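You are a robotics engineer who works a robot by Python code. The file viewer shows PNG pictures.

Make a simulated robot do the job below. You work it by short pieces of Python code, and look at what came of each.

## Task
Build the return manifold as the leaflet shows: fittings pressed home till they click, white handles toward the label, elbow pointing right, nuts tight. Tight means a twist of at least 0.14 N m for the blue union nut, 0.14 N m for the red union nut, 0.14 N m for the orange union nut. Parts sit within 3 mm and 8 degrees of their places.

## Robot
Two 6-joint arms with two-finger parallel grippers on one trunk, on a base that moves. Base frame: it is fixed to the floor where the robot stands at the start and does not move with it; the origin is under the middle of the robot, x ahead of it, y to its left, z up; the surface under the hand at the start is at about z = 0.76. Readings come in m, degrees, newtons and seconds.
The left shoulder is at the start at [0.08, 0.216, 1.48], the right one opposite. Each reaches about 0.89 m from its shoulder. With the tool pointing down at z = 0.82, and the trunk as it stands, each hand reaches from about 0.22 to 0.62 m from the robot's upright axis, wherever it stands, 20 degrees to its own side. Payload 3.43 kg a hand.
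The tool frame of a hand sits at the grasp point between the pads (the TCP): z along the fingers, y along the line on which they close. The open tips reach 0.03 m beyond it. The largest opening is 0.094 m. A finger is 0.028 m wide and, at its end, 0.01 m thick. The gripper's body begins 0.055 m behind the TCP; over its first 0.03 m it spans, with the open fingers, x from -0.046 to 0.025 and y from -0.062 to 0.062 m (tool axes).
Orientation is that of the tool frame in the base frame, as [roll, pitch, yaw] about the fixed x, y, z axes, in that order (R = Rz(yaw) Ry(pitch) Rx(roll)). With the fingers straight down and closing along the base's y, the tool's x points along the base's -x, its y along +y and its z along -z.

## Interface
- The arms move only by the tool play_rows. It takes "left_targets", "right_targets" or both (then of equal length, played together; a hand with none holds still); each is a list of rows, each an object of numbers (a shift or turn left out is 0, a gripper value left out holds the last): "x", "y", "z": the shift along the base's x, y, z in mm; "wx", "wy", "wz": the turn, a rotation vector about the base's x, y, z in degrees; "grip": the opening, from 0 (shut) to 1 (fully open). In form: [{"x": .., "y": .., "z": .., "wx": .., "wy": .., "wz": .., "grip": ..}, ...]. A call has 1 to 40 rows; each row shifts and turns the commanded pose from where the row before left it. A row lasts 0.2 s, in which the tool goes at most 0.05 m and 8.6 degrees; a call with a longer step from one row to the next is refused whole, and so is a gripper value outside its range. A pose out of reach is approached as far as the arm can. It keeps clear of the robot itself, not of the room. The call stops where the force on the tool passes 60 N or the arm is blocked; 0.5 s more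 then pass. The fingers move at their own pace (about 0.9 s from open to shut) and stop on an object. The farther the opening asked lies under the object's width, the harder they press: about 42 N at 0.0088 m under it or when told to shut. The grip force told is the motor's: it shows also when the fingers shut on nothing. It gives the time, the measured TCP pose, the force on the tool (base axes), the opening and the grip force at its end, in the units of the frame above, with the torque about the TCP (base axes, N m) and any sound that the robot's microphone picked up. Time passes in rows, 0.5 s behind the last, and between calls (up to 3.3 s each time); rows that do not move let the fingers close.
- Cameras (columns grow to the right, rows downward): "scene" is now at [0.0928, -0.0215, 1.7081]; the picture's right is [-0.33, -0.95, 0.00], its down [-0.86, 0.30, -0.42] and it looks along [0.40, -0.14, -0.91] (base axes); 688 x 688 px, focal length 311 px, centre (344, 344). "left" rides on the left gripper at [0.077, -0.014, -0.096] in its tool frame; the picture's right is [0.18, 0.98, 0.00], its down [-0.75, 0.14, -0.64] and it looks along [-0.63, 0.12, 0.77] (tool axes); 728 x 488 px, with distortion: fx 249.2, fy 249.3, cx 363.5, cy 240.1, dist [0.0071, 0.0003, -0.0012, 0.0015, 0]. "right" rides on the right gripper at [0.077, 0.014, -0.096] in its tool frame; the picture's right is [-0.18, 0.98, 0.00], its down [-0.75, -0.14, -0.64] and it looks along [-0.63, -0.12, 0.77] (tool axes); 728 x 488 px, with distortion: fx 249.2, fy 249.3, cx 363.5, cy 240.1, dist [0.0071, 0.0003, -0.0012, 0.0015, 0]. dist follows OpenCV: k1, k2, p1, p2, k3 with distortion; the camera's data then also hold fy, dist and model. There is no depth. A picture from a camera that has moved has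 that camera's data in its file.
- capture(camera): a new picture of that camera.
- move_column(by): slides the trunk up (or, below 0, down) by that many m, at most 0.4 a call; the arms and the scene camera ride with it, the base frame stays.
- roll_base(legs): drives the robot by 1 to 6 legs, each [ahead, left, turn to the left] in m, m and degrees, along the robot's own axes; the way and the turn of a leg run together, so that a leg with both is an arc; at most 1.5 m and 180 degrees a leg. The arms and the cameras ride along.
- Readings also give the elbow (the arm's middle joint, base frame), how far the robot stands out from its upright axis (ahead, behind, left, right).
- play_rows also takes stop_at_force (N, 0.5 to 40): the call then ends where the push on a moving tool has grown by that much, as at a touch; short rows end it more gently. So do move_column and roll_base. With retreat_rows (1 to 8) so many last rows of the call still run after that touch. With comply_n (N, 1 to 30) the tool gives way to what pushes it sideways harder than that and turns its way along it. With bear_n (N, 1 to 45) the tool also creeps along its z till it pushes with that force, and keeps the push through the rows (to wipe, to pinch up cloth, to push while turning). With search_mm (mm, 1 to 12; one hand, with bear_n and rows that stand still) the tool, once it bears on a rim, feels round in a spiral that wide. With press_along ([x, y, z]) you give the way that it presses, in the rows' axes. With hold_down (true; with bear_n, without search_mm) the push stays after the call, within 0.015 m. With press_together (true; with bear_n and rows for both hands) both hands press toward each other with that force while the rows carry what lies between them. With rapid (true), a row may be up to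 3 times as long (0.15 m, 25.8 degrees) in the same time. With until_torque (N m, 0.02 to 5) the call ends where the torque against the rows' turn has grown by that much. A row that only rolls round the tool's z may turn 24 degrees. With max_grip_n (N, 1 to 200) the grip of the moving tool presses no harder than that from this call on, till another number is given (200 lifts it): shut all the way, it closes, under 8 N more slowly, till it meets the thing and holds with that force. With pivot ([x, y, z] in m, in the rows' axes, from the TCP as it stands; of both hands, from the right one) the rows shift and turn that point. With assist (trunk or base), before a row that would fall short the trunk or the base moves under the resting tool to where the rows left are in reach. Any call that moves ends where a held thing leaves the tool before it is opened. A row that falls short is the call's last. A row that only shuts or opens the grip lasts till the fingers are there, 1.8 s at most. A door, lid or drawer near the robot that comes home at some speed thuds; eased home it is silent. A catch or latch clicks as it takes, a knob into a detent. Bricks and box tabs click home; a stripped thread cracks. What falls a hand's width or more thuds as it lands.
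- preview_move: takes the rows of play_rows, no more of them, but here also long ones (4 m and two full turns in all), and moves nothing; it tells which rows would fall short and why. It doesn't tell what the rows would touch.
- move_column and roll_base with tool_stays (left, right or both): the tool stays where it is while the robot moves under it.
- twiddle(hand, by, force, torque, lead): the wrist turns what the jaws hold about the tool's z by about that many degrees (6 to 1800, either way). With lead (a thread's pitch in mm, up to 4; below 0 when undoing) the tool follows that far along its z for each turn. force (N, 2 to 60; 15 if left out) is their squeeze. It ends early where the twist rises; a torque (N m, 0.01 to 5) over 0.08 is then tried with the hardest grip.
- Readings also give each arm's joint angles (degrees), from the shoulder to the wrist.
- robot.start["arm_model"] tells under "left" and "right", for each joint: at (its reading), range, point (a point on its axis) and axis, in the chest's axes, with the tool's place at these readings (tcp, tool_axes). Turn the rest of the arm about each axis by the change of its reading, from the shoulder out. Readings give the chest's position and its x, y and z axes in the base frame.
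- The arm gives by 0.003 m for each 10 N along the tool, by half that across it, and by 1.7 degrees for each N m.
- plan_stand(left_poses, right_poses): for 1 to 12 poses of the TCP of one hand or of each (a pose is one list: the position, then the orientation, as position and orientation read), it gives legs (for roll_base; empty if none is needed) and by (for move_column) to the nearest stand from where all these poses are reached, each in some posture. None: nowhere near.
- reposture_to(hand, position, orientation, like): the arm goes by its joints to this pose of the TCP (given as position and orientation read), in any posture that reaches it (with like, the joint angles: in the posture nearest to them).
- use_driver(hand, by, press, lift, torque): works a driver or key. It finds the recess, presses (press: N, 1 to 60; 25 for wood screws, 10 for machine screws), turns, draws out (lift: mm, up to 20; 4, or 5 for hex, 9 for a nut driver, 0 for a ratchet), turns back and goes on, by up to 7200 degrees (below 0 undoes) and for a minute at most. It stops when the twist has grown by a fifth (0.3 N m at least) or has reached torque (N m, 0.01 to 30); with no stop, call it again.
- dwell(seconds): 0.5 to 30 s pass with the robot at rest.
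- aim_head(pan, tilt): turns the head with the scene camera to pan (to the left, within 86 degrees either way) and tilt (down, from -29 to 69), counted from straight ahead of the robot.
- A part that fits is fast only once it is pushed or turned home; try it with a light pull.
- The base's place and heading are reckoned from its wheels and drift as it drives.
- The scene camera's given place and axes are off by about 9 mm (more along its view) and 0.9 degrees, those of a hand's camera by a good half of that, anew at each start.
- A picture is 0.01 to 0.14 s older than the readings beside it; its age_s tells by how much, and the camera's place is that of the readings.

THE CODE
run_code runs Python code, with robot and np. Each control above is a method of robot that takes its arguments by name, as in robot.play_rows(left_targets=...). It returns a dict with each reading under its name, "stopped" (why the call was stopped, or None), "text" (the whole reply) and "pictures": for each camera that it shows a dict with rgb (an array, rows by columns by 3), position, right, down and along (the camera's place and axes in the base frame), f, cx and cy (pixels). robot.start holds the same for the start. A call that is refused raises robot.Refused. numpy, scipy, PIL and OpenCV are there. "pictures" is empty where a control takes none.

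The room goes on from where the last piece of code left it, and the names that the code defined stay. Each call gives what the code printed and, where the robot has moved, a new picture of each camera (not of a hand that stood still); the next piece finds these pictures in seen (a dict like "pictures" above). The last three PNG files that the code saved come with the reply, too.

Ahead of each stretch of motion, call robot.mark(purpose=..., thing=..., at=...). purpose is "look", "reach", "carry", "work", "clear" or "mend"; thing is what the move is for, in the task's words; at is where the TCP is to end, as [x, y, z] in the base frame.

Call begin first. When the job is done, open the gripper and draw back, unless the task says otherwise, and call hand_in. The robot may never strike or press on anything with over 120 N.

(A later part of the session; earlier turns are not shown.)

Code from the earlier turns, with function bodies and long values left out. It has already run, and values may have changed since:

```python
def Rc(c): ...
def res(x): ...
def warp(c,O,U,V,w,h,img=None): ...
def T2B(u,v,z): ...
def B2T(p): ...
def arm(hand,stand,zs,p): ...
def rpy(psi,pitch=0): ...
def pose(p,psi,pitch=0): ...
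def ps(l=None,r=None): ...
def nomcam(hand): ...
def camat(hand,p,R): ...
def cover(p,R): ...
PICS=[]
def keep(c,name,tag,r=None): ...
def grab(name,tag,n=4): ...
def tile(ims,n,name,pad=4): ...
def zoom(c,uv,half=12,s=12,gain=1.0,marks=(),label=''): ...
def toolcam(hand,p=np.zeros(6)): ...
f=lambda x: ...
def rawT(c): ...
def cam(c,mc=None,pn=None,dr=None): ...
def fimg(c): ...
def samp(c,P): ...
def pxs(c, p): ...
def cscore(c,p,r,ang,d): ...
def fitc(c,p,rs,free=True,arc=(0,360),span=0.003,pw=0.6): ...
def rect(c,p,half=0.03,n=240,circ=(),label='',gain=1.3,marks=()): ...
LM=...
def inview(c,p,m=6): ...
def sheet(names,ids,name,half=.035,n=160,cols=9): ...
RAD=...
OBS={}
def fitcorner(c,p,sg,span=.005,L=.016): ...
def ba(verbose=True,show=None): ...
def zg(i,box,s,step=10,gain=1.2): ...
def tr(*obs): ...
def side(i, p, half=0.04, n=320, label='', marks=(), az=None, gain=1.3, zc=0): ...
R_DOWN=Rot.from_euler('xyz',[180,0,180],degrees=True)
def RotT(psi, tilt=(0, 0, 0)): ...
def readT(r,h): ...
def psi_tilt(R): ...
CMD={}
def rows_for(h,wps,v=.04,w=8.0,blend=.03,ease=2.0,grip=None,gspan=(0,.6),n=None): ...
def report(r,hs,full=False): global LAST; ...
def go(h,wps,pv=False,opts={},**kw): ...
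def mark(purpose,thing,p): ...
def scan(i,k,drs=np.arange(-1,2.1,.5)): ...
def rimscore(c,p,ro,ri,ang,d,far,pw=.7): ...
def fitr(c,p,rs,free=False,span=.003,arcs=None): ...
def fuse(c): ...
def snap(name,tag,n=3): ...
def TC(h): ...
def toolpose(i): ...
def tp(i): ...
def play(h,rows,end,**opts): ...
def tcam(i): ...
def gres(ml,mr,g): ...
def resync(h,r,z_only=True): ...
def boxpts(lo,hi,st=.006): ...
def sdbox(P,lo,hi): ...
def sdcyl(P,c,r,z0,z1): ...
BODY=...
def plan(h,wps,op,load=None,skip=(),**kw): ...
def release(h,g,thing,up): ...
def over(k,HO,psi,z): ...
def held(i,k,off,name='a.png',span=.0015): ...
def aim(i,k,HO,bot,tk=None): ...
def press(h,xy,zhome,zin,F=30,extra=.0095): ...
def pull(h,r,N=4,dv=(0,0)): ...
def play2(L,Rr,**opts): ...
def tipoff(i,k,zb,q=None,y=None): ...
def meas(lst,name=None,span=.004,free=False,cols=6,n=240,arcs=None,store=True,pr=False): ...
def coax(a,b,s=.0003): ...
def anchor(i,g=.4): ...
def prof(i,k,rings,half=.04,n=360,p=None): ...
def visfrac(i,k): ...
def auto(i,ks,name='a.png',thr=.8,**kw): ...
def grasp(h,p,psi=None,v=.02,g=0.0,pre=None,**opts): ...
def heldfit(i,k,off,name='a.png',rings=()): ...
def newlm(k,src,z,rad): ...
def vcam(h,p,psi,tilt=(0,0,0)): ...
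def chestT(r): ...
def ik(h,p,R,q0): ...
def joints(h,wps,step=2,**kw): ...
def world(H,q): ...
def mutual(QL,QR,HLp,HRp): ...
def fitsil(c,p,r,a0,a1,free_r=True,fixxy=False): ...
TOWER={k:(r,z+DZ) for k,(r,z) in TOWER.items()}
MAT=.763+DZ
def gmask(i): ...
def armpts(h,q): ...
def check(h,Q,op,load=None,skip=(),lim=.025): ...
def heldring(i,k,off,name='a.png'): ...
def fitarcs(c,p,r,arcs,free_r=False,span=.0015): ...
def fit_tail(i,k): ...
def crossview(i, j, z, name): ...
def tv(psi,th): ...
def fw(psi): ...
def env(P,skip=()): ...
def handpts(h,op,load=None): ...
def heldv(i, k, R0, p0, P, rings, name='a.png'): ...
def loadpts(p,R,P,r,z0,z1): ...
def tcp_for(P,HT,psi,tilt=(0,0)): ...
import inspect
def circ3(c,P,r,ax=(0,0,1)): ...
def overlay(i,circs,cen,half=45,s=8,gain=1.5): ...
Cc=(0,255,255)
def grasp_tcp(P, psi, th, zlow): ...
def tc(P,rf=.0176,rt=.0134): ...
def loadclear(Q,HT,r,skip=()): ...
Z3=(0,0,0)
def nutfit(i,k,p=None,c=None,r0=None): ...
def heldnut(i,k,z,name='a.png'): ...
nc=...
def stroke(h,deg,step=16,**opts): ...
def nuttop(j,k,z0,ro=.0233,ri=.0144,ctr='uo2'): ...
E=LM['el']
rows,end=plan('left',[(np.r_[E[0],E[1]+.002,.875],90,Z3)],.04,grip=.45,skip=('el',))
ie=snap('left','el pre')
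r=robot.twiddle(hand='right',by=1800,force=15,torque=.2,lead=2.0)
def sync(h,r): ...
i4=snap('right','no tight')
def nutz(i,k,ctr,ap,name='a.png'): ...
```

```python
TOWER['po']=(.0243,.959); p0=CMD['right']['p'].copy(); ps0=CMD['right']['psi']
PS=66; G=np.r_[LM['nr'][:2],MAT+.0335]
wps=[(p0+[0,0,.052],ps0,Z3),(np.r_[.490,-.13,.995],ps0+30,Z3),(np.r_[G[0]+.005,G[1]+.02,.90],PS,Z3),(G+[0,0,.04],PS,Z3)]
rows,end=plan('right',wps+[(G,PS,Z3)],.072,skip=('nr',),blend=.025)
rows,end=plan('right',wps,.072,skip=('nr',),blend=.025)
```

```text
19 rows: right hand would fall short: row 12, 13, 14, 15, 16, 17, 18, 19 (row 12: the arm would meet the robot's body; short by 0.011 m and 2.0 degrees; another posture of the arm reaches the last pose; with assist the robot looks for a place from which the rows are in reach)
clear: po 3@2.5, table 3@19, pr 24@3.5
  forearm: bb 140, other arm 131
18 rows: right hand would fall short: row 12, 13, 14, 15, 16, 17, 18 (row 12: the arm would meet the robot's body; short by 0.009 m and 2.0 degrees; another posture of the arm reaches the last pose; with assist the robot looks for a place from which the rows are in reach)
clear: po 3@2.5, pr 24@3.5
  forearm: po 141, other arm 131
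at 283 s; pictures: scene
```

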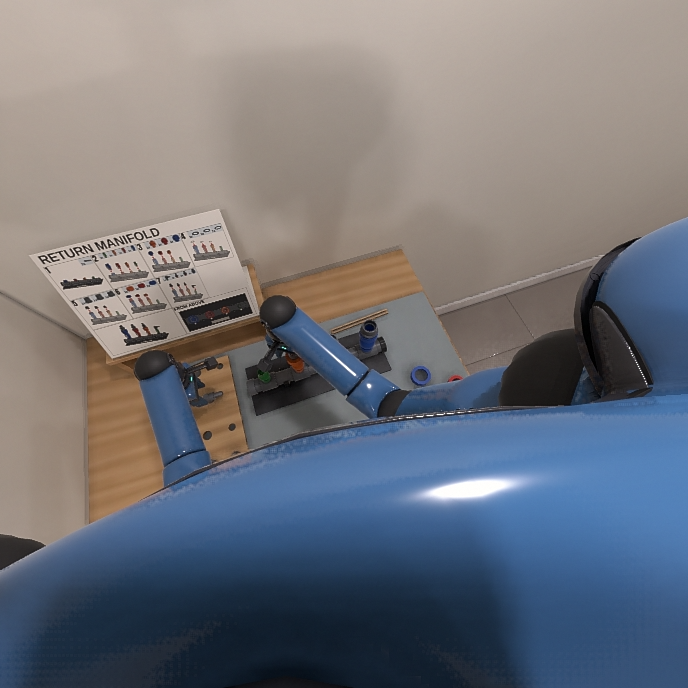

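```python
for wps in [
 [(p0+[0,0,.055],ps0,Z3),(np.r_[.515,-.10,1.0],ps0+20,Z3),(np.r_[.505,-.30,.97],ps0+60,Z3),(np.r_[.45,-.42,.90],PS-10,Z3),(G+[0.004,0.004,.07],PS,Z3),(G+[0,0,.04],PS,Z3)],
 [(p0+[0,0,.06],ps0,Z3),(np.r_[.57,-.15,1.03],ps0+20,Z3),(np.r_[.53,-.33,1.02],ps0+60,Z3),(np.r_[.45,-.44,.92],PS-10,Z3),(G+[0.004,0.0,.07],PS,Z3),(G+[0,0,.04],PS,Z3)],
 ]:
    rows,end=plan('right',wps+[(G,PS,Z3)],.072,skip=('nr',),blend=.03)
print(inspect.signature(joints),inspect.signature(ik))
```

```text
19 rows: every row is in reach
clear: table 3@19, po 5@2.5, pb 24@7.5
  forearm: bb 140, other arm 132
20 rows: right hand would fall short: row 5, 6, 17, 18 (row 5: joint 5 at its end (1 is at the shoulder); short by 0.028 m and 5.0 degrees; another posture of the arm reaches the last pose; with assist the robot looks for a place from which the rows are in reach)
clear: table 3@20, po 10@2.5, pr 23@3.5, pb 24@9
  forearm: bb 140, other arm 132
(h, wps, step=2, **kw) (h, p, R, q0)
at 283 s; pictures: scene
```

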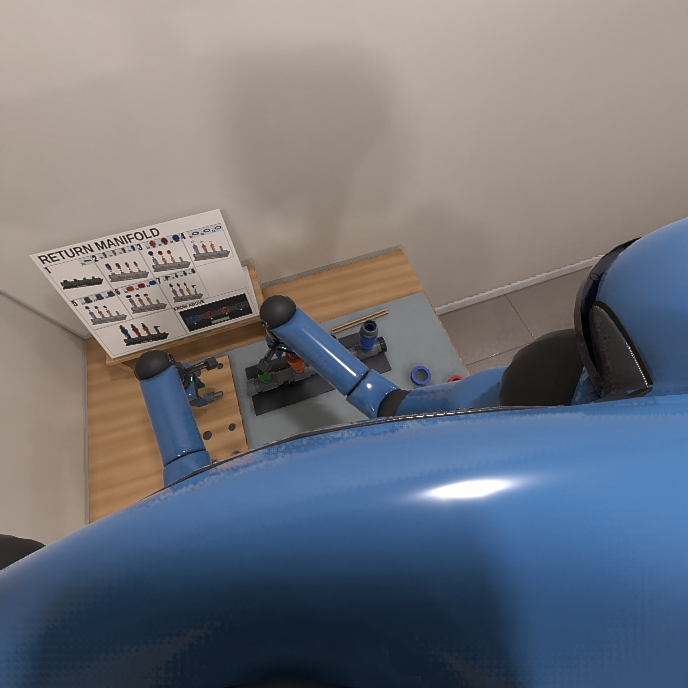

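```python
wps=[(p0+[0,0,.056],ps0,Z3),(np.r_[.515,-.10,1.0],ps0+20,Z3),(np.r_[.505,-.30,.97],ps0+60,Z3),(np.r_[.45,-.42,.90],PS-10,Z3),(G+[0.004,0.004,.07],PS,Z3),(G+[0,0,.04],PS,Z3)]
rows,end=plan('right',wps,.072,skip=('nr',),blend=.025)
txt=robot.preview_move(right_targets=rows)['text']
if 'every row' in txt:
    mark('reach','red union nut',G); r=play('right',rows,end)
    i=snap('right','nr pre'); x,im=nutfit(i,'nr'); auto(i,['nr','nb','bb'],'b.png'); ba(verbose=False); print(LM['nr']*1000,toolpose(i)[0]*1000)
    tile([im],1,'a.png')
```

```text
18 rows: every row is in reach
clear: po 5@2.5, pb 24@7.5
  forearm: po 141, other arm 131
right t=286.6 pos [ 386.6 -472.1  841.7] err [-1.4 -2.2  0.8] psi 65.8 tilt [0.26 0.1 ] F [ 0.6 -1.6 -0.1] M [ 0.011 -0.008 -0.02 ] open 72.3 gf 0.0 q [56.7, -10.4, 0.0, 94.4, 0.1, -84.1, -122.7]
  chest z 1.4802 stopped: None ["right joints allow a turn about the tool's z of: [290.0, -50.0]"]
nr 97 [-0.47 -0.46  6.2  25.58]
nr/97 [-0.7 -0.9]
[ 387.9547 -470.1111  789.3045] [ 386.8312 -471.5348  842.0849]
at 287 s; pictures: scene, right, b.png, a.png
```

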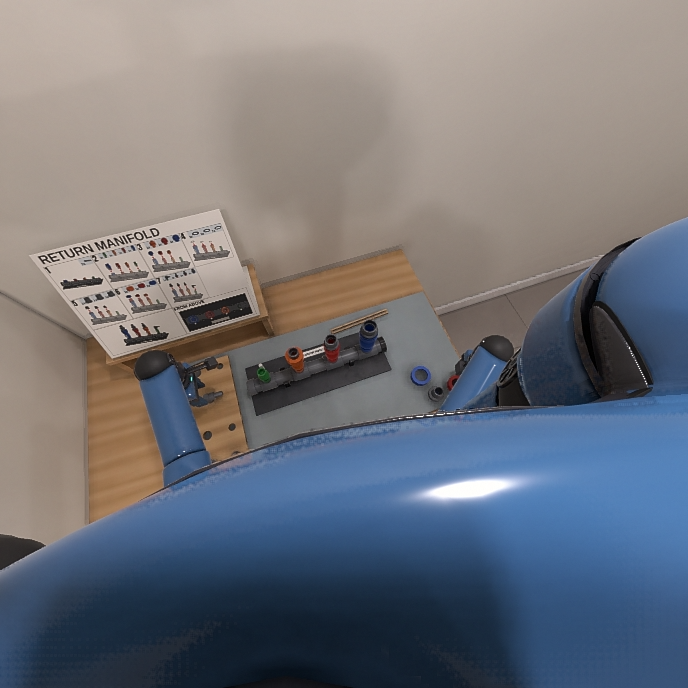

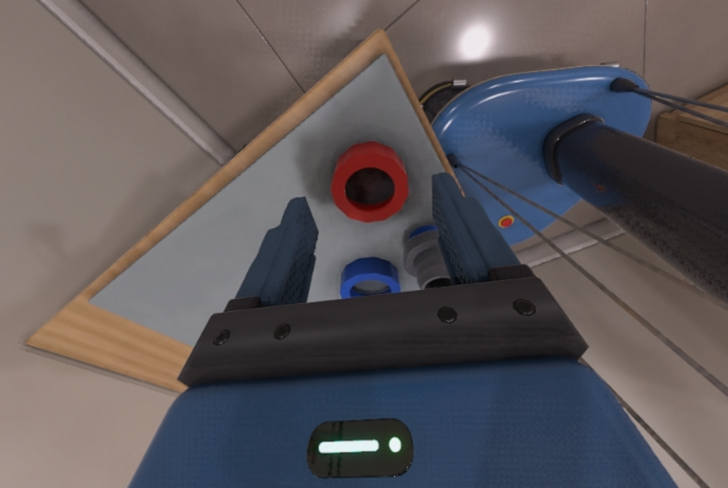

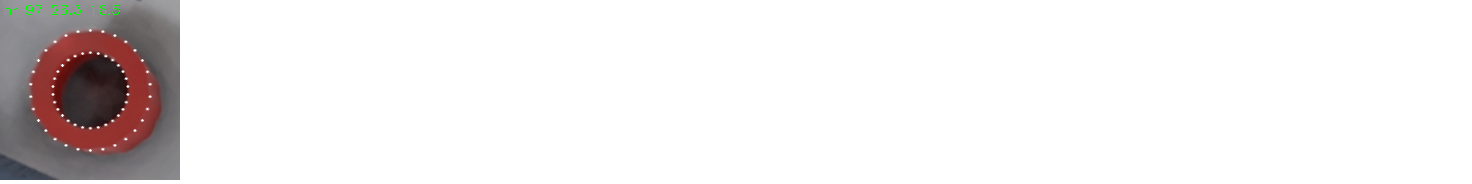

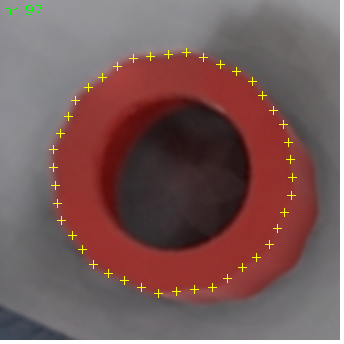

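```python
anchor(i,.6); G=np.r_[LM['nr'][:2],MAT+.0335]; PS=66.2
rows,end,Q=rows_for('right',[(G,PS,Z3)],v=.02,ease=1.5); end['g']=0
r=play('right',rows+[{},{'grip':0}],end)
ig=snap('right','nr gripped')
p,R=toolpose(ig); Rh=R@R_DOWN.as_matrix().T; off=Rh.T@(LM['nr']-p); print(p*1000,off*1000)
HN=heldnut(ig,'nr',-.0117); print(HN*1000)
BODY.pop('nr',None)
if 'tr2' not in LM: newlm('tr2','ur2',LM['ur2'][2]+.0252,RAD['tm'])
if 'tb2' not in LM: newlm('tb2','ub2',LM['ub2'][2]+.0252,RAD['tl'])
TR=LM['tr2']; HB=np.r_[HN[:2],-.0335]; PS2=165; hov=tcp_for(TR+[0,0,.006],HB,PS2,(0,0)); p0=CMD['right']['p'].copy()
wps=[(p0+[0,0,.07],PS,Z3),(np.r_[.45,-.42,.92],PS+12,Z3),(np.r_[.505,-.30,.98],PS+45,Z3),(np.r_[.53,-.17,1.012],PS2-12,Z3),(hov+[-0.003,-0.002,.012],PS2,Z3),(hov,PS2,Z3)]
rows,end=plan('right',wps,.052,blend=.03); _,_,Q=rows_for('right',wps,blend=.03); m=loadclear(Q,HB,.027)
```

```text
right t=289.0 pos [ 388.1 -469.2  802.1] err [0.1 0.9 1.2] psi 66.3 tilt [0.26 0.1 ] F [-0.4  0.5  0.7] M [ 0.03   0.005 -0.03 ] open 51.8 gf 41.9 q [56.0, -8.8, 0.0, 85.4, 0.1, -76.9, -122.5]
  chest z 1.4802 stopped: None ["right joints allow a turn about the tool's z of: [290.0, -50.0]"]
[ 388.5954 -468.9261  802.595 ] [ -1.3864   0.0633 -13.2863]
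nr 98 [-1.78 -0.01  0.58 25.43]
outer [-1.78 -0.01  0.58 25.43] inner [ -2.69  -0.01 -11.7 ] [16.0166]
[ -2.2373  -0.1088 -11.7   ]
17 rows: every row is in reach
clear: pb -1@11, table 3@0, pr 11@17
  forearm: bb 140, other arm 262
load: pr 7@17.0, pb 5@12.0, bb 28@2.5
at 289 s; pictures: scene, right, a.png
```

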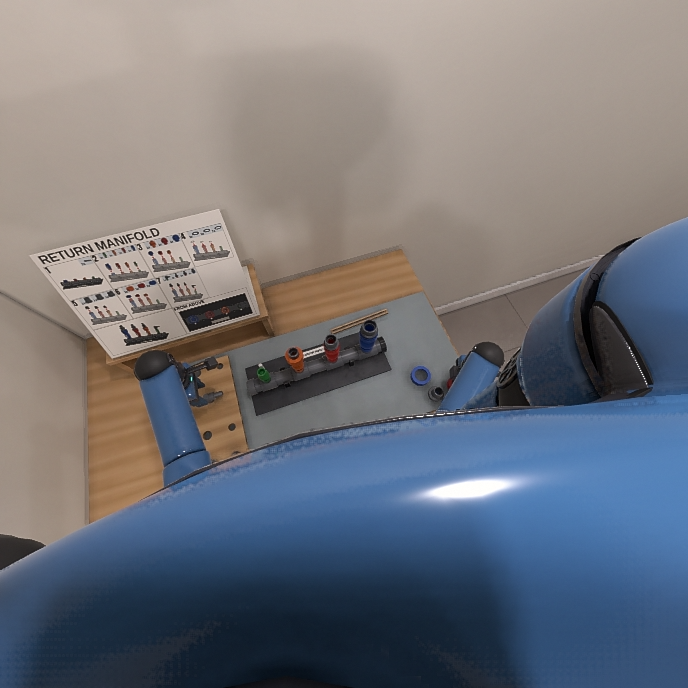

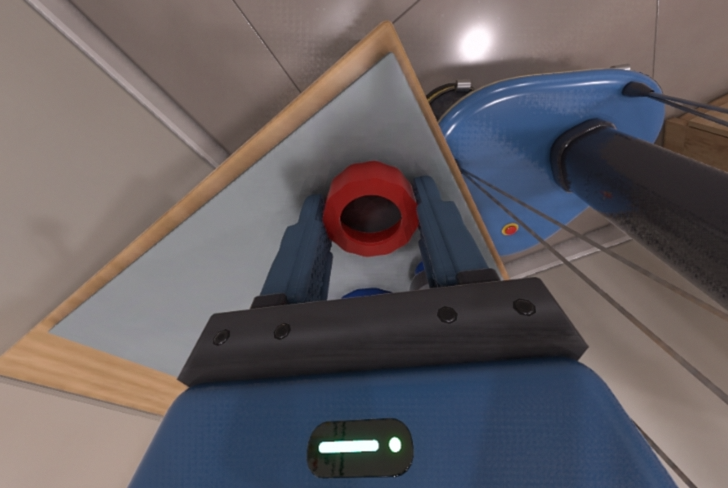

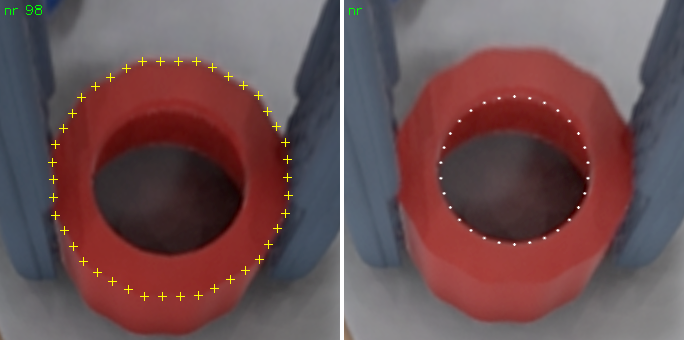

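```python
HN=heldnut(ig,'nr',-.0133); print(HN*1000)
HN=np.array([-.0008,-.0001,-.0133]); HB=np.r_[HN[:2],-.035]; hov=tcp_for(TR+[0,0,.006],HB,PS2,(0,0)); print(hov*1000)
for wps in [
 [(p0+[0,0,.07],PS,Z3),(np.r_[.44,-.42,.92],PS+12,Z3),(np.r_[.492,-.29,.975],PS+45,Z3),(np.r_[.505,-.17,1.005],PS2-15,Z3),(hov+[-0.004,-0.001,.012],PS2,Z3),(hov,PS2,Z3)],
 [(p0+[0,0,.07],PS,Z3),(np.r_[.44,-.42,.93],PS+12,Z3),(np.r_[.50,-.31,1.005],PS+45,Z3),(np.r_[.53,-.19,1.018],PS2-15,Z3),(hov+[-0.004,-0.003,.012],PS2,Z3),(hov,PS2,Z3)]]:
    rows,end=plan('right',wps,.052,blend=.03); _,_,Q=rows_for('right',wps,blend=.03); m=loadclear(Q,HB,.027)
```

```text
nr 98 [-0.64 -0.17 30.58 25.8 ]
outer [-0.64 -0.17 30.58 25.8 ] inner [ -1.57  -0.17 -13.3 ] [16.2484]
[ -1.1046  -0.2724 -13.3   ]
[ 578.6097 -131.3368 1004.6993]
17 rows: every row is in reach
clear: table 3@0, pb 11@10.5, pr 12@17
  forearm: bb 140, other arm 263
load: pr 7@17.0, pb 26@11.25, bb 26@2.75
17 rows: right hand would fall short: row 14 (row 14: joint 5 at its end (1 is at the shoulder); short by 0.027 m and 8.0 degrees; another posture of the arm reaches the last pose; with assist the robot looks for a place from which the rows are in reach)
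clear: table 3@0, pb 11@11, pr 12@17
  forearm: bb 140, other arm 263
load: pr 7@17.0, pb 10@12.0, bb 27@2.5
at 289 s; pictures: scene, a.png
```

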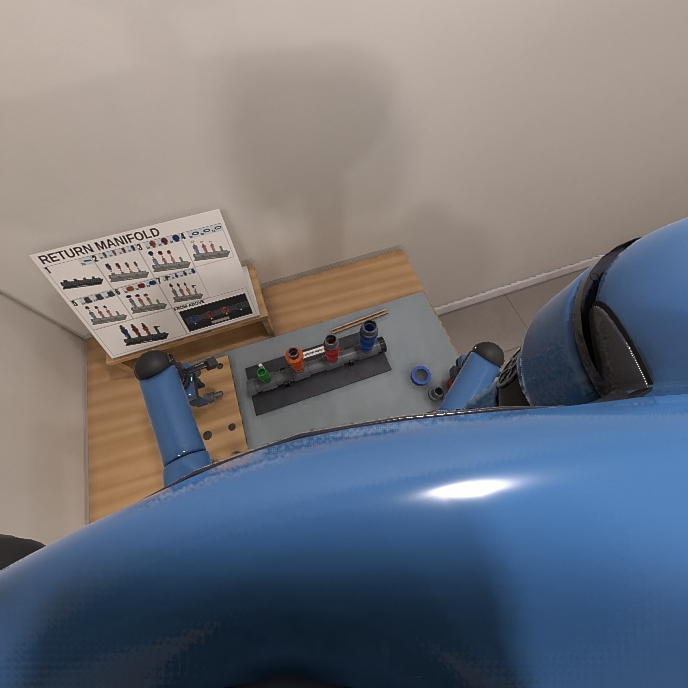

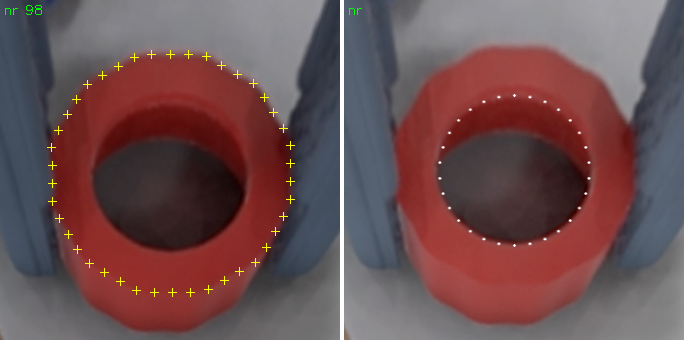

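```python
HN=np.array([-.00065,-.00025,-.0133]); HB=np.r_[HN[:2],-.035]; hov=tcp_for(TR+[0,0,.006],HB,PS2,(0,0))
wps=[(p0+[0,0,.07],PS,Z3),(np.r_[.44,-.42,.915],PS+12,Z3),(np.r_[.490,-.29,.965],PS+45,Z3),(np.r_[.497,-.165,.998],PS2-15,Z3),(np.r_[.535,-.135,1.012],PS2-5,Z3),(hov+[-0.002,0,.008],PS2,Z3),(hov,PS2,Z3)]
rows,end=plan('right',wps,.052,blend=.025); _,_,Q=rows_for('right',wps,blend=.025); m=loadclear(Q,HB,.027)
print(joints('right',wps,step=1,blend=.025))
print([ (j_['range']) for j_ in robot.start['arm_model']['right']['joints']] if 'joints' in robot.start['arm_model']['right'] else robot.start['arm_model']['right'])
```

```text
18 rows: every row is in reach
clear: table 3@0, pr 12@18, pb 12@11
  forearm: bb 140, other arm 259
load: pr 7@18.0, pb 31@11.5, bb 27@2.75
0 [  56.   -9.   85.   -0.  -77. -123.] ; 1 [  56.   -9.   88.   -0.  -78. -123.] ; 2 [  56.  -11.   94.   -0.  -83. -123.] ; 3 [  54.  -12.  102.   -0.  -90. -122.] ; 4 [  48.  -13.  106.   -0.  -94. -121.] ; 5 [  41.  -13.  110.   -0.  -97. -120.] ; 6 [  35.  -14.  113.   -0.  -99. -121.] ; 7 [  28.  -15.  116.   -0. -101. -122.] ; 8 [  21.  -15.  118.   -0. -103. -122.] ; 9 [  14.  -15.  120.   -0. -105. -123.] ; 10 [   8.  -15.  121.   -0. -107. -125.] ; 11 [   3.  -14.  122.   -0. -108. -127.] ; 12 [  -3.  -14.  123.   -0. -109. -129.] ; 13 [  -8.  -13.  123.   -0. -110. -131.] ; 14 [ -13.  -12.  123.   -0. -112. -134.] ; 15 [ -17.   -8.  122.   -0. -114. -137.] ; 16 [ -18.   -2.  117.    0. -115. -143.] ; 17 [ -17.    2.  112.   -0. -114. -147.] ; 18 [ -17.    3.  110.   -0. -113. -148.] ; 
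None
{'at': [0.02, 3.12, 0.0, 110.42, -0.06, -113.46, -0.14], 'range': [[-107.0, 107.0], [-66.0, 124.0], [0.0, 0.0], [2.0, 147.0], [-164.0, 164.0], [-115.0, 115.0], [-172.0, 172.0]], 'point': [[0.0796, -0.2156, 0.1021], [0.0796, -0.2156, 0.0002], [0.0856, -0.2156, -0.1083], [0.1364, -0.2156, -0.3596], [0.2443, -0.2157, -0.353], [0.4423, -0.2157, -0.2667], [0.4424, -0.2158, -0.3367]], 'axis': [[0.0002, 0.0, -1.0], [-0.0003, -1.0, 0.0], [0.0, 0.0, 0.0], [-0.0003, -1.0, 0.0], [0.9167, -0.0003, 0.3996], [-0.0007, -1.0, 0.0009], [0.0016, -0.0009, -1.0]], 'slides': [False, False, False, False, False, False, False], 'tcp': [0.4426, -0.2159, -0.4717], 'tool_axes': [[-1.0, -0.0017, -0.0016], [-0.0017, 1.0, -0.0009], [0.0016, -0.0009, -1.0]]}
at 289 s; pictures: scene
```

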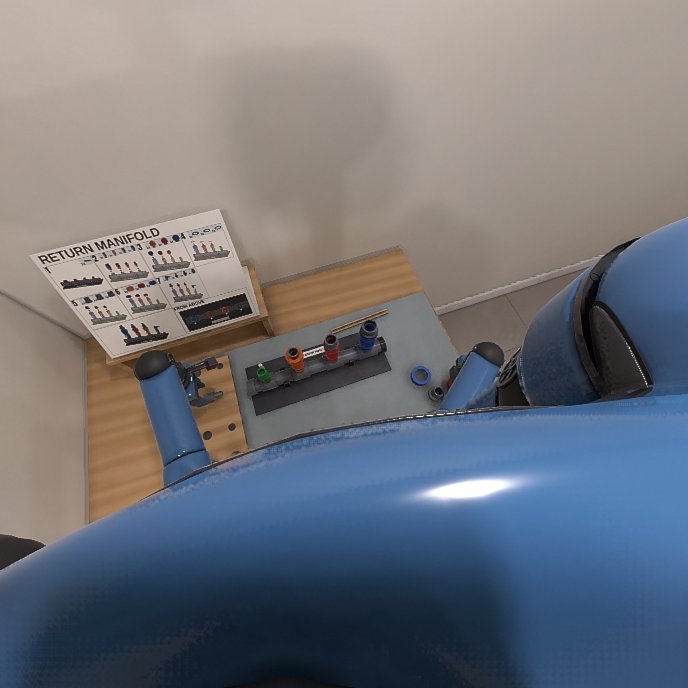

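```python
mark('carry','red union nut',hov-[0,0,.041])
z0=r['chest position'][2]
r=robot.move_column(by=.027); dz=r['chest position'][2]-z0; print(dz)
for h in CMD: CMD[h]['p']=CMD[h]['p']+[0,0,dz]
report(r,['left','right'])
wps=[(p0+[0,0,.075],PS,Z3),(np.r_[.44,-.42,.92],PS+12,Z3),(np.r_[.490,-.29,.97],PS+45,Z3),(np.r_[.497,-.165,1.005],PS2-15,Z3),(np.r_[.535,-.135,1.018],PS2-5,Z3),(hov+[-0.002,0,.012],PS2,Z3),(hov,PS2,Z3)]
rows,end=plan('right',wps,.052,blend=.025); _,_,Q=rows_for('right',wps,blend=.025); m=loadclear(Q,HB,.027)
joints('right',wps,step=2,blend=.025)
txt=robot.preview_move(right_targets=rows)['text']
if 'every row' in txt and m>.004:
    r=play('right',rows,end)
    i=snap('right','nr hover')
    auto(i,['to2','tb2','wg'],'b.png'); ba(verbose=False)
    p,R=toolpose(i); Rh=R@R_DOWN.as_matrix().T; B=p+Rh@HB; TR=LM['tr2']; print('bottom',B*1000,'target',TR*1000,(TR-B)*1000, LM['tb2']*1000)
    circs=nc(B,.0258,.0169)+[(TR,.0159,Cc),(LM['ur2']-[0,0,.007],.0217,Cc),(LM['ur2']+[0,0,.002],.0203,Cc)]
    tile([overlay(i,circs,B+[0,0,.005],half=60,s=7,gain=1.6)],1,'a.png')
```

```text
0.026900000000000146
left t=290.0 pos [587.8 257.5 902.5] err [-0.7  0.2  0.6] psi 89.9 tilt [-0.2  0.3] F [-0.5  0.5  0.2] M [ 0.004  0.041 -0.03 ] open 42.4 gf 0.0 q [10.1, 1.0, 0.0, 89.0, 0.1, -90.1, 79.9]
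right t=290.0 pos [ 389.2 -468.2  827.8] err [ 1.3  1.9 -0. ] psi 66.3 tilt [0.13 0.05] F [-0.   0.3 -0.6] M [ 0.015  0.033 -0.01 ] open 51.8 gf 42.1 q [56.0, -8.8, 0.0, 85.4, 0.0, -76.8, -122.4]
  chest z 1.5071 stopped: None []
17 rows: every row is in reach
clear: pr 12@17, pb 13@10
  forearm: bb 166, other arm 259
load: pr 7@17.0, pb 31@10.75, bb 29@2.25
0 [  56.  -10.   92.   -0.  -81. -123.] ; 2 [  56.  -12.  100.   -0.  -88. -123.] ; 4 [  44.  -13.  110.   -0.  -97. -120.] ; 6 [  30.  -15.  116.   -0. -101. -122.] ; 8 [  15.  -15.  120.   -0. -106. -123.] ; 10 [   3.  -14.  123.   -0. -109. -126.] ; 12 [  -8.  -13.  124.   -0. -111. -131.] ; 14 [ -17.   -8.  123.   -0. -115. -137.] ; 16 [ -17.    2.  112.   -0. -115. -148.] ; 17 [ -17.    3.  110.   -0. -113. -148.] ; 
right t=293.9 pos [ 578.7 -129.5 1006.1] err [-0.   2.1  1.4] psi 165.0 tilt [0.03 0.1 ] F [-0.4  0.1 -0.3] M [ 0.017  0.023 -0.01 ] open 51.8 gf 41.5 q [-17.1, 2.2, 0.0, 106.0, 0.1, -108.3, -148.1]
  chest z 1.5064 stopped: None ["right joints allow a turn about the tool's z of: [320.0, -20.0]"]
to2/99 [ 0.8 -0.7]; tb2/99 [ 0.3 -0.4]; wg/99 [0.1 0.6]
bottom [ 579.2048 -129.7145  970.6652] target [ 579.4083 -131.4473  963.6993] [ 0.2035 -1.7328 -6.9659] [ 579.4131 -241.9877  969.9297]
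at 294 s; pictures: scene, right, left, b.png, a.png
```

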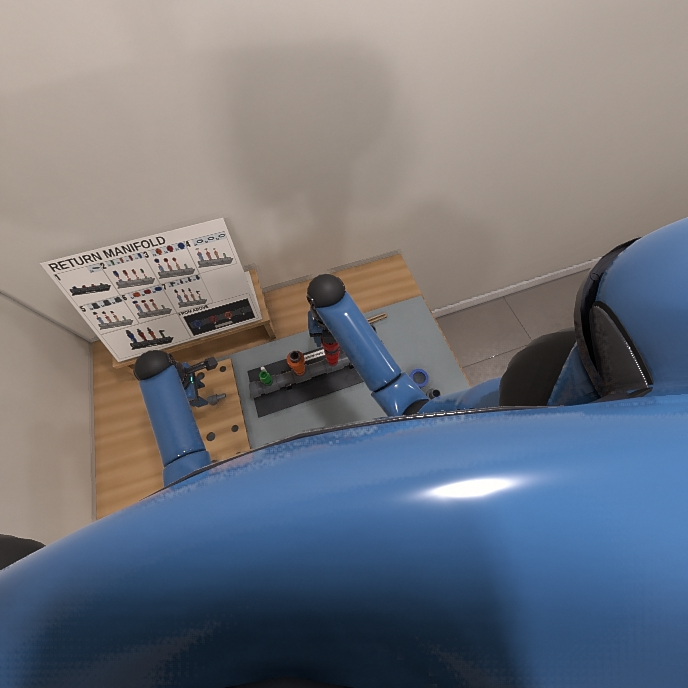

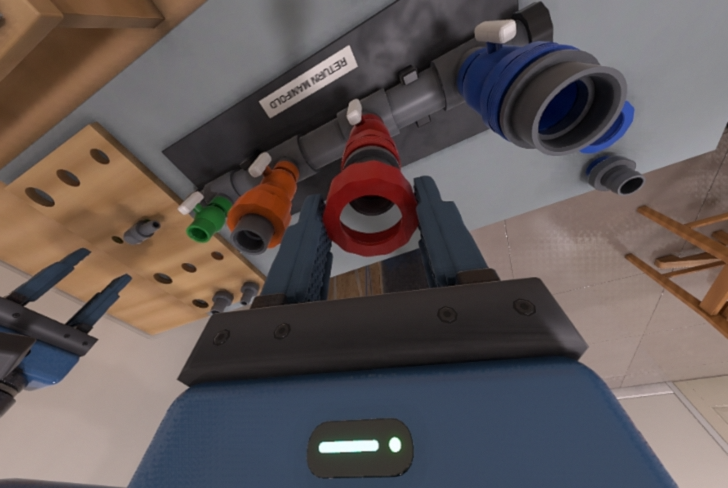

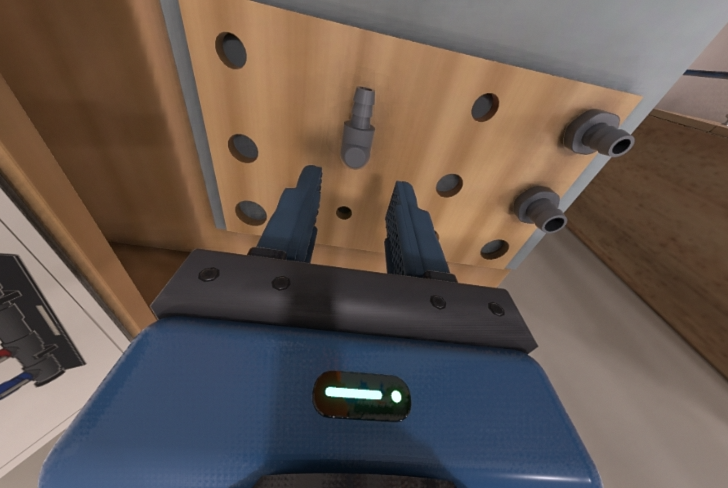

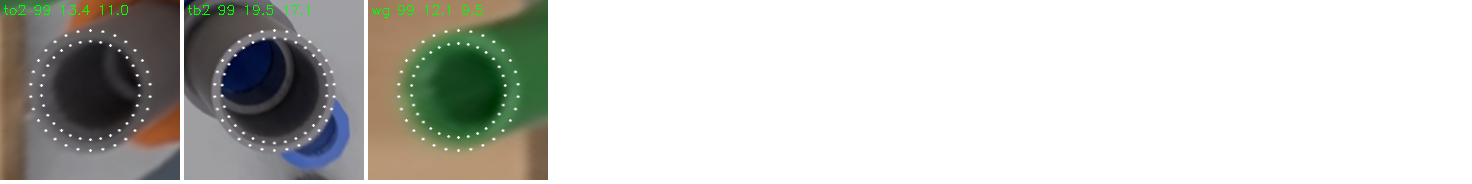

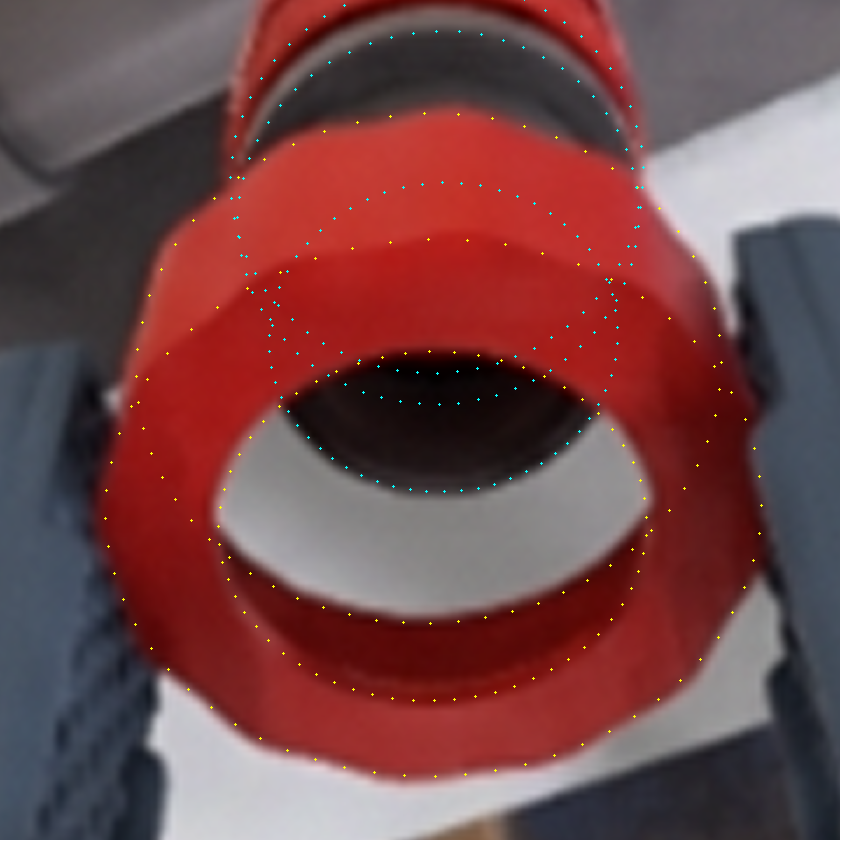

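```python
PS=PS2
B=p+Rh@np.r_[HN[:2]*.6,-.035]; d=TR-B; anchor(i,.7); tgt=p+[d[0],d[1],0]; print(tgt*1000, CMD['right']['p']*1000)
zs=LM['ur2'][2]-.0092+.035
mark('carry','red union nut',np.r_[tgt[:2],zs])
r=go('right',[(np.r_[tgt[:2],p[2]-.006],PS,Z3),(np.r_[tgt[:2],zs-.003],PS,Z3)],v=.005,blend=.003,ease=1,opts=dict(stop_at_force=3))
print('zs',zs)
i2=snap('right','nr down'); auto(i2,['to2','tb2','wg','tr2'],'b.png'); ba(verbose=False)
p,R=toolpose(i2); Rh=R@R_DOWN.as_matrix().T; B=p+Rh@HB; print(p*1000,(B-LM['ur2'])*1000,LM['tr2']*1000)
circs=nc(B,.0258,.0169)+[(LM['tr2'],.0159,Cc)]
tile([overlay(i2,circs,B+[0,0,.02],half=60,s=7,gain=1.6)],1,'a.png')
```

```text
[ 579.0833 -131.537  1005.6667] [ 578.6367 -130.3398 1005.3765]
right t=296.5 pos [ 578.5 -131.1  964.7] err [-0.6  0.4  3.4] psi 165.0 tilt [-0.04  0.22] F [-1.   1.3  0.7] M [-0.049  0.053  0.   ] open 51.8 gf 41.9 q [-16.9, 1.1, 0.0, 99.8, 0.0, -101.1, -148.2]
  chest z 1.5066 stopped: stopped in row 10 (right hand): the force on the tool changed by as much as was asked; the commanded pose now lies on the row's line, as far along as the tool got ["right joints allow a turn about the tool's z of: [320.0, -20.0]", "stopped in row 10 (right hand): the force on the tool changed by as much as was asked; the commanded pose now lies on the row's line, as far along as the tool got"]
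zs 0.9642805590452547
to2/100 [ 0.6 -0.3]; tb2/100 [-0.4  0.7]; wg/100 [ 0.2 -0.3]; tr2/100 [ 0.9 -0.8]
[ 578.7933 -131.7489  964.6309] [-0.0424 -0.165  -8.968 ] [ 579.2371 -131.8769  962.541 ]
at 297 s; pictures: scene, right, b.png, a.png
```

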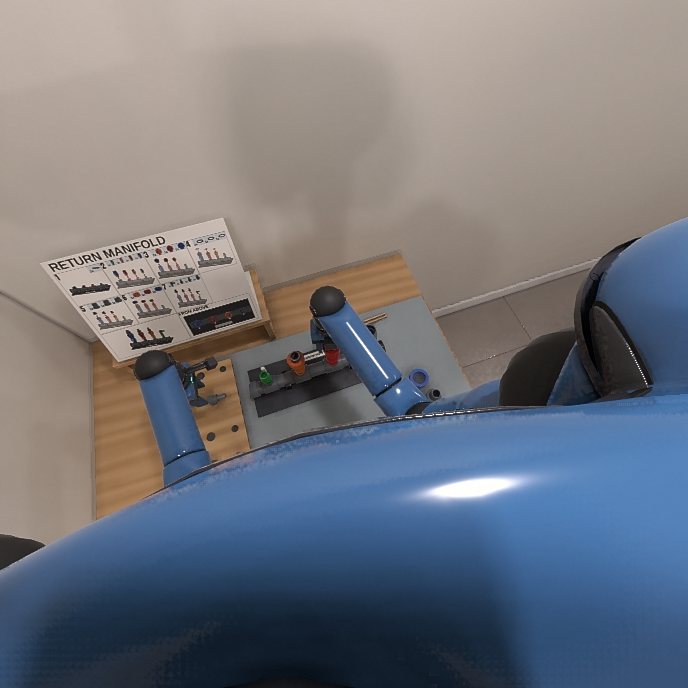

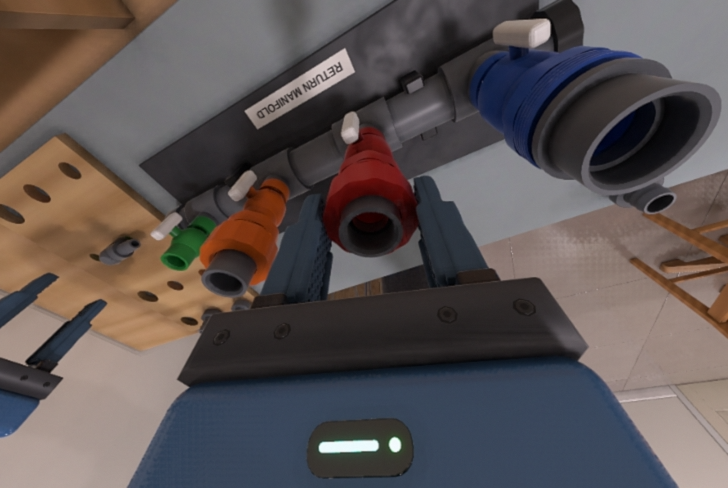

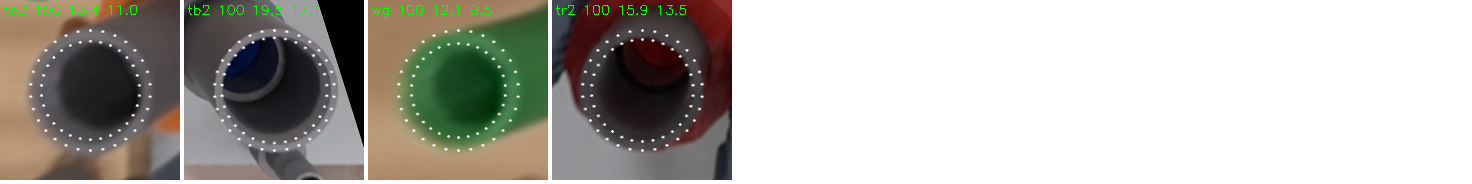

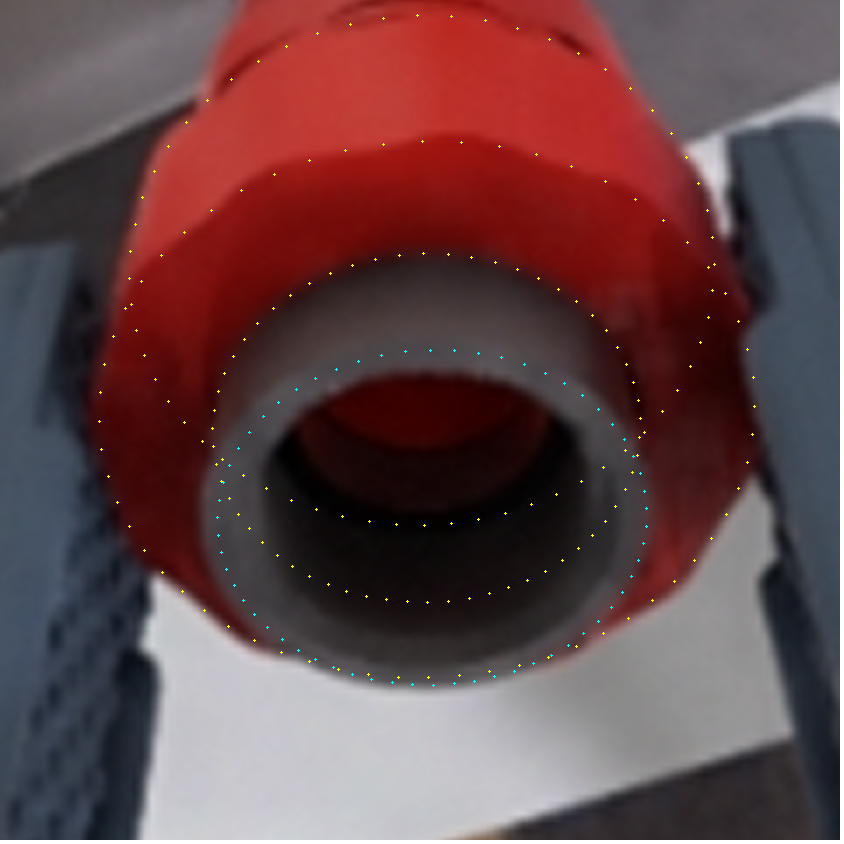

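```python
OBS.pop((i2,'tr2'),None); LM['tr2']=LM['ur2']+[0,0,.0253]; ba(verbose=False)
CMD['right']['p'][2]=.9647
mark('work','red union nut',CMD['right']['p']-[0,0,.007])
r=stroke('right',300,step=18,bear_n=4,until_torque=.1)
F=np.array(r['right_force'])
if r['stopped'] is None and np.linalg.norm(F[:2])<8:
    r=robot.twiddle(hand='right',by=1440,force=15,torque=.2,lead=2.3); report(r,['right']); print(r['text'][-120:], r.get('heard'))
    sync('right',r); i4=snap('right','nr tight')
    auto(i4,['wg','to2','tb2'],'b.png'); ba(verbose=False); print(toolpose(i4)[0]*1000); nutz(i4,'nr','ur2',.0258)
```

```text
right t=300.4 pos [ 578.8 -131.8  962.1] err [-0.2 -0.2 -2.6] psi -135.6 tilt [-0.21  0.07] F [-1.   0.4  3.7] M [-0.01  -0.002  0.03 ] open 51.8 gf 42.0 q [-16.8, 1.1, 0.0, 99.4, -0.1, -100.6, 152.1]
  chest z 1.507 stopped: None ["right joints allow a turn about the tool's z of: [20.0, -320.0]"]
None
right t=364.2 pos [ 581.4 -131.   955.2] err [ 2.4  0.6 -9.5] psi 41.0 tilt [-0.31  0.66] F [-0.1 -0.1  0.1] M [-0.003  0.02  -0.02 ] open 66.9 gf 0.0 q [-16.9, 1.6, 0.0, 97.8, -0.2, -100.1, -24.2]
  chest z 1.5069 stopped: the twist at the wrist rose to the torque asked for ['fingers rolled: 775.0', 'strokes: 7', 'stopped: the twist at the wrist rose to the torque asked for']
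d pan, tilt: [-19.0, 65.1]
fingers rolled: 775.0
strokes: 7
stopped: the twist at the wrist rose to the torque asked for None
tb2/101 [-4.2  0.9]
[ 580.6797 -131.2066  955.6563]
nut top above boss top 5.25 flats 22.0
at 364 s; pictures: scene, right, b.png, a.png
```

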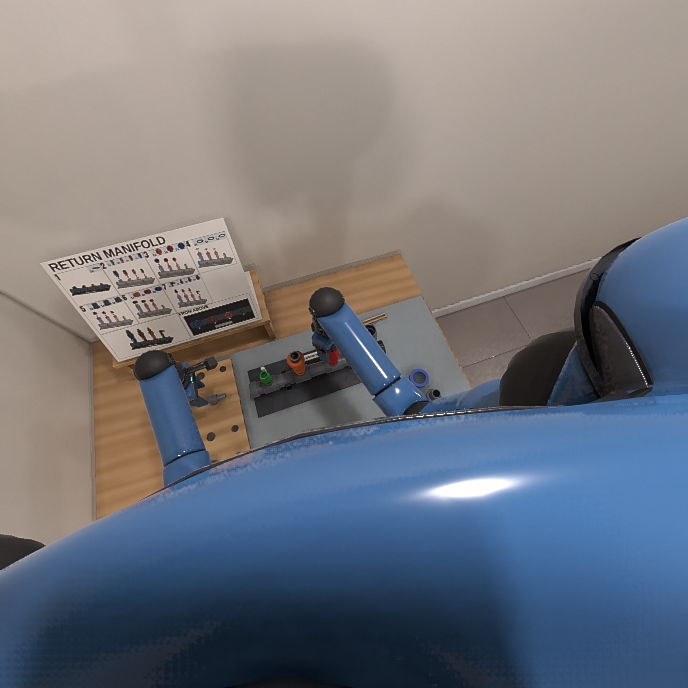

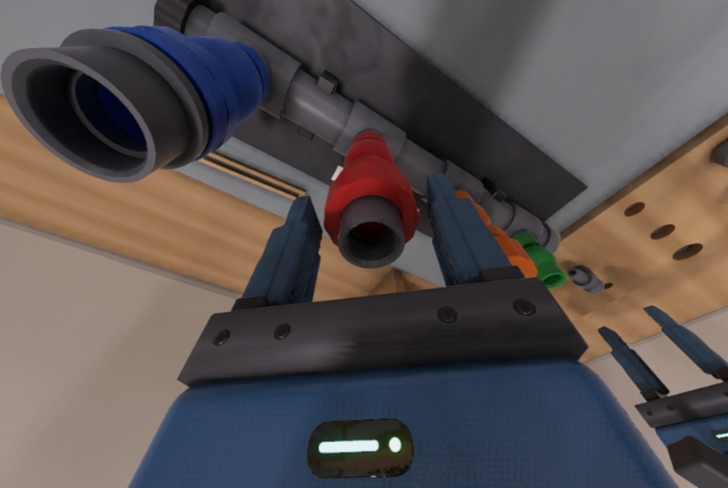

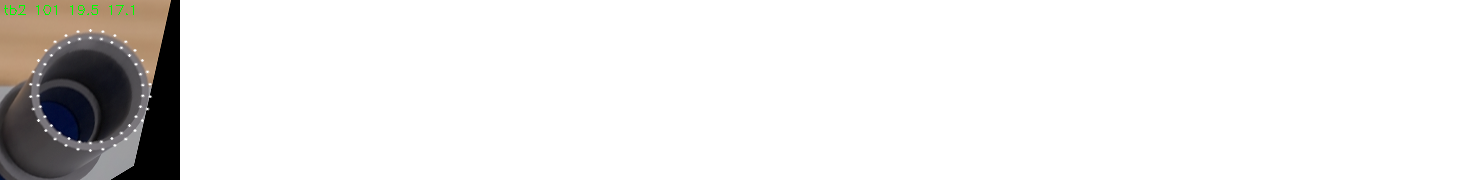

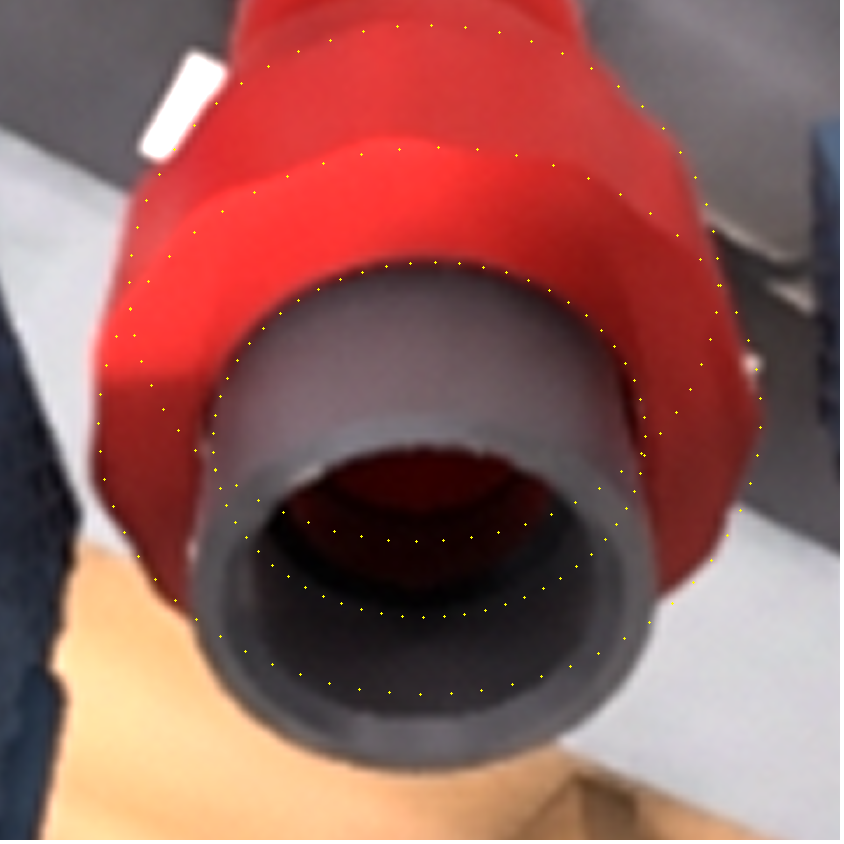

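```python
OBS.pop((i4,'tb2'),None); meas([(i4,k) for k in ['cNL','cNR','cFR']],None,n=180,pr=True,span=.004); ba(verbose=False)
print(toolpose(i4)[0]*1000, LM['tb2']*1000, PICS[i4]['cmd'])
U=LM['ub2']; S=U-[0,0,.0033]
circs=tc(S,.0245,.0195)+[(U-[0,0,.007],.025,Cc)]
tile([overlay(n,circs,S+[0,0,.012],half=120,s=3,gain=1.8) for n in (100,101)],2,'a.png')
```

```text
cNL/101 [ 1.2 -1.6]; cFR/101 [ 1.4 -2.6]
[ 580.0013 -129.8185  955.0298] [ 580.8971 -239.9001  972.6576] {'p': array([ 0.5814, -0.131 ,  0.9552]), 'psi': array(40.9988), 'tilt': array([-0.3083,  0.6595,  0.    ]), 'g': array(0.7117)}
at 364 s; pictures: a.png
```

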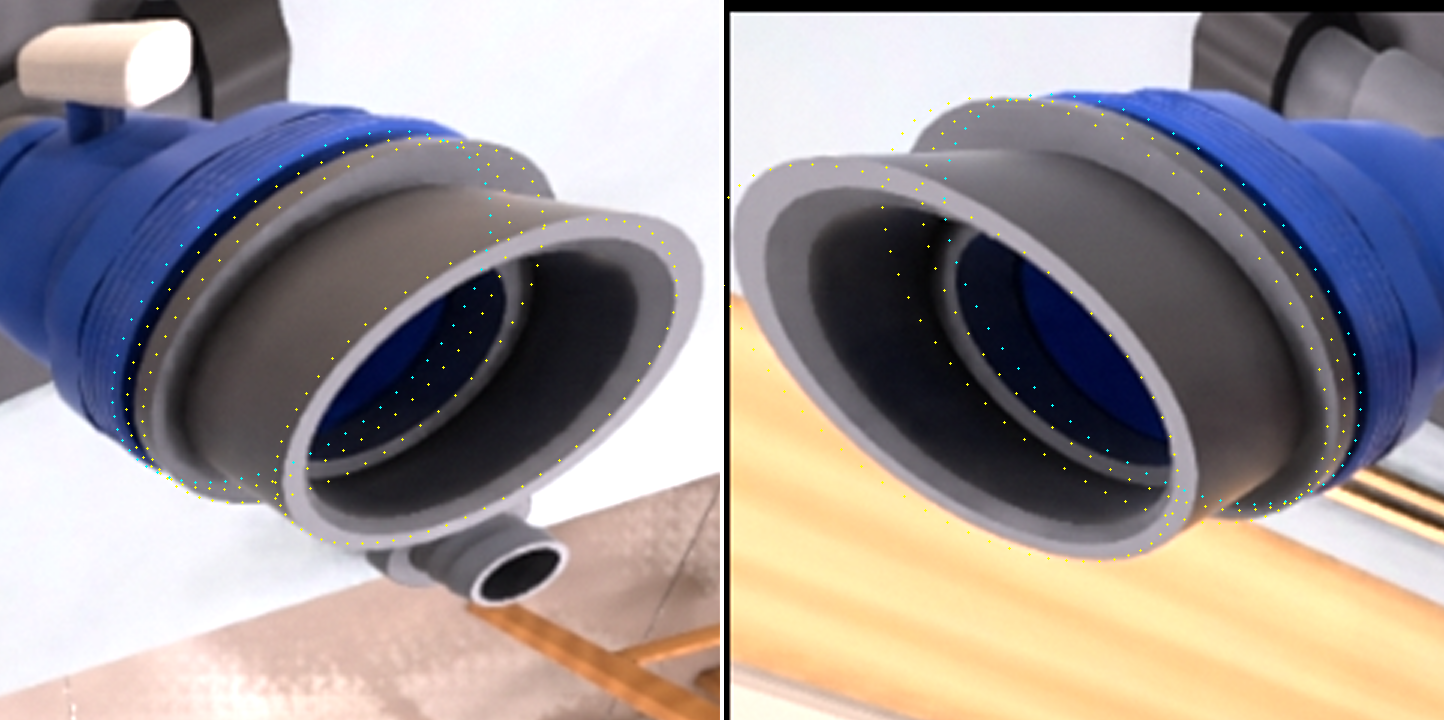

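```python
for key in [k for k in OBS if k[1]=='tb2']: OBS.pop(key)
LM['tb2']=LM['ub2']+[0,0,.0257]; ba(verbose=False)
for n in (99,100,101):
    q,rs,s_=fitc(cam(n),LM['tb2'],[.0199,.0173],True,span=.003); print(n,(q*1000).round(2),np.array(rs)*1000)
print(toolpose(i4)[0]*1000); anchor(i4,.6); print(CMD['right'])
TOWER['pr']=(.027,.9645); TOWER['pb']=(.026,.971)
p0=CMD['right']['p'].copy(); ps0=CMD['right']['psi']
PS=33; G=np.r_[LM['nb'][:2],MAT+.0335]
wps=[(p0+[0,0,.052],ps0,Z3),(np.r_[.495,-.17,1.0],ps0-2,Z3),(np.r_[.47,-.30,.93],PS+2,Z3),(G+[0.002,0.004,.075],PS,Z3),(G+[0,0,.04],PS,Z3)]
rows,end=plan('right',wps+[(G,PS,Z3)],.075,skip=('nb',),blend=.025)
```

```text
99 [ 579.22 -241.46  970.4 ] [20.0016 17.493 ]
100 [ 579.   -241.92  970.4 ] [20.0099 17.614 ]
101 [ 577.23 -239.13  970.4 ] [19.4775 17.1787]
[ 580.0024 -129.8178  955.0299]
{'p': array([ 0.5806, -0.1303,  0.9551]), 'psi': np.float64(40.99877825308635), 'tilt': array([-0.3083,  0.6595,  0.    ]), 'g': 0.7117021276595745}
14 rows: every row is in reach
clear: table 3@14, pr 7@2.5, pb 19@5.5
  forearm: pb 116, other arm 256
at 364 s; pictures: scene
```

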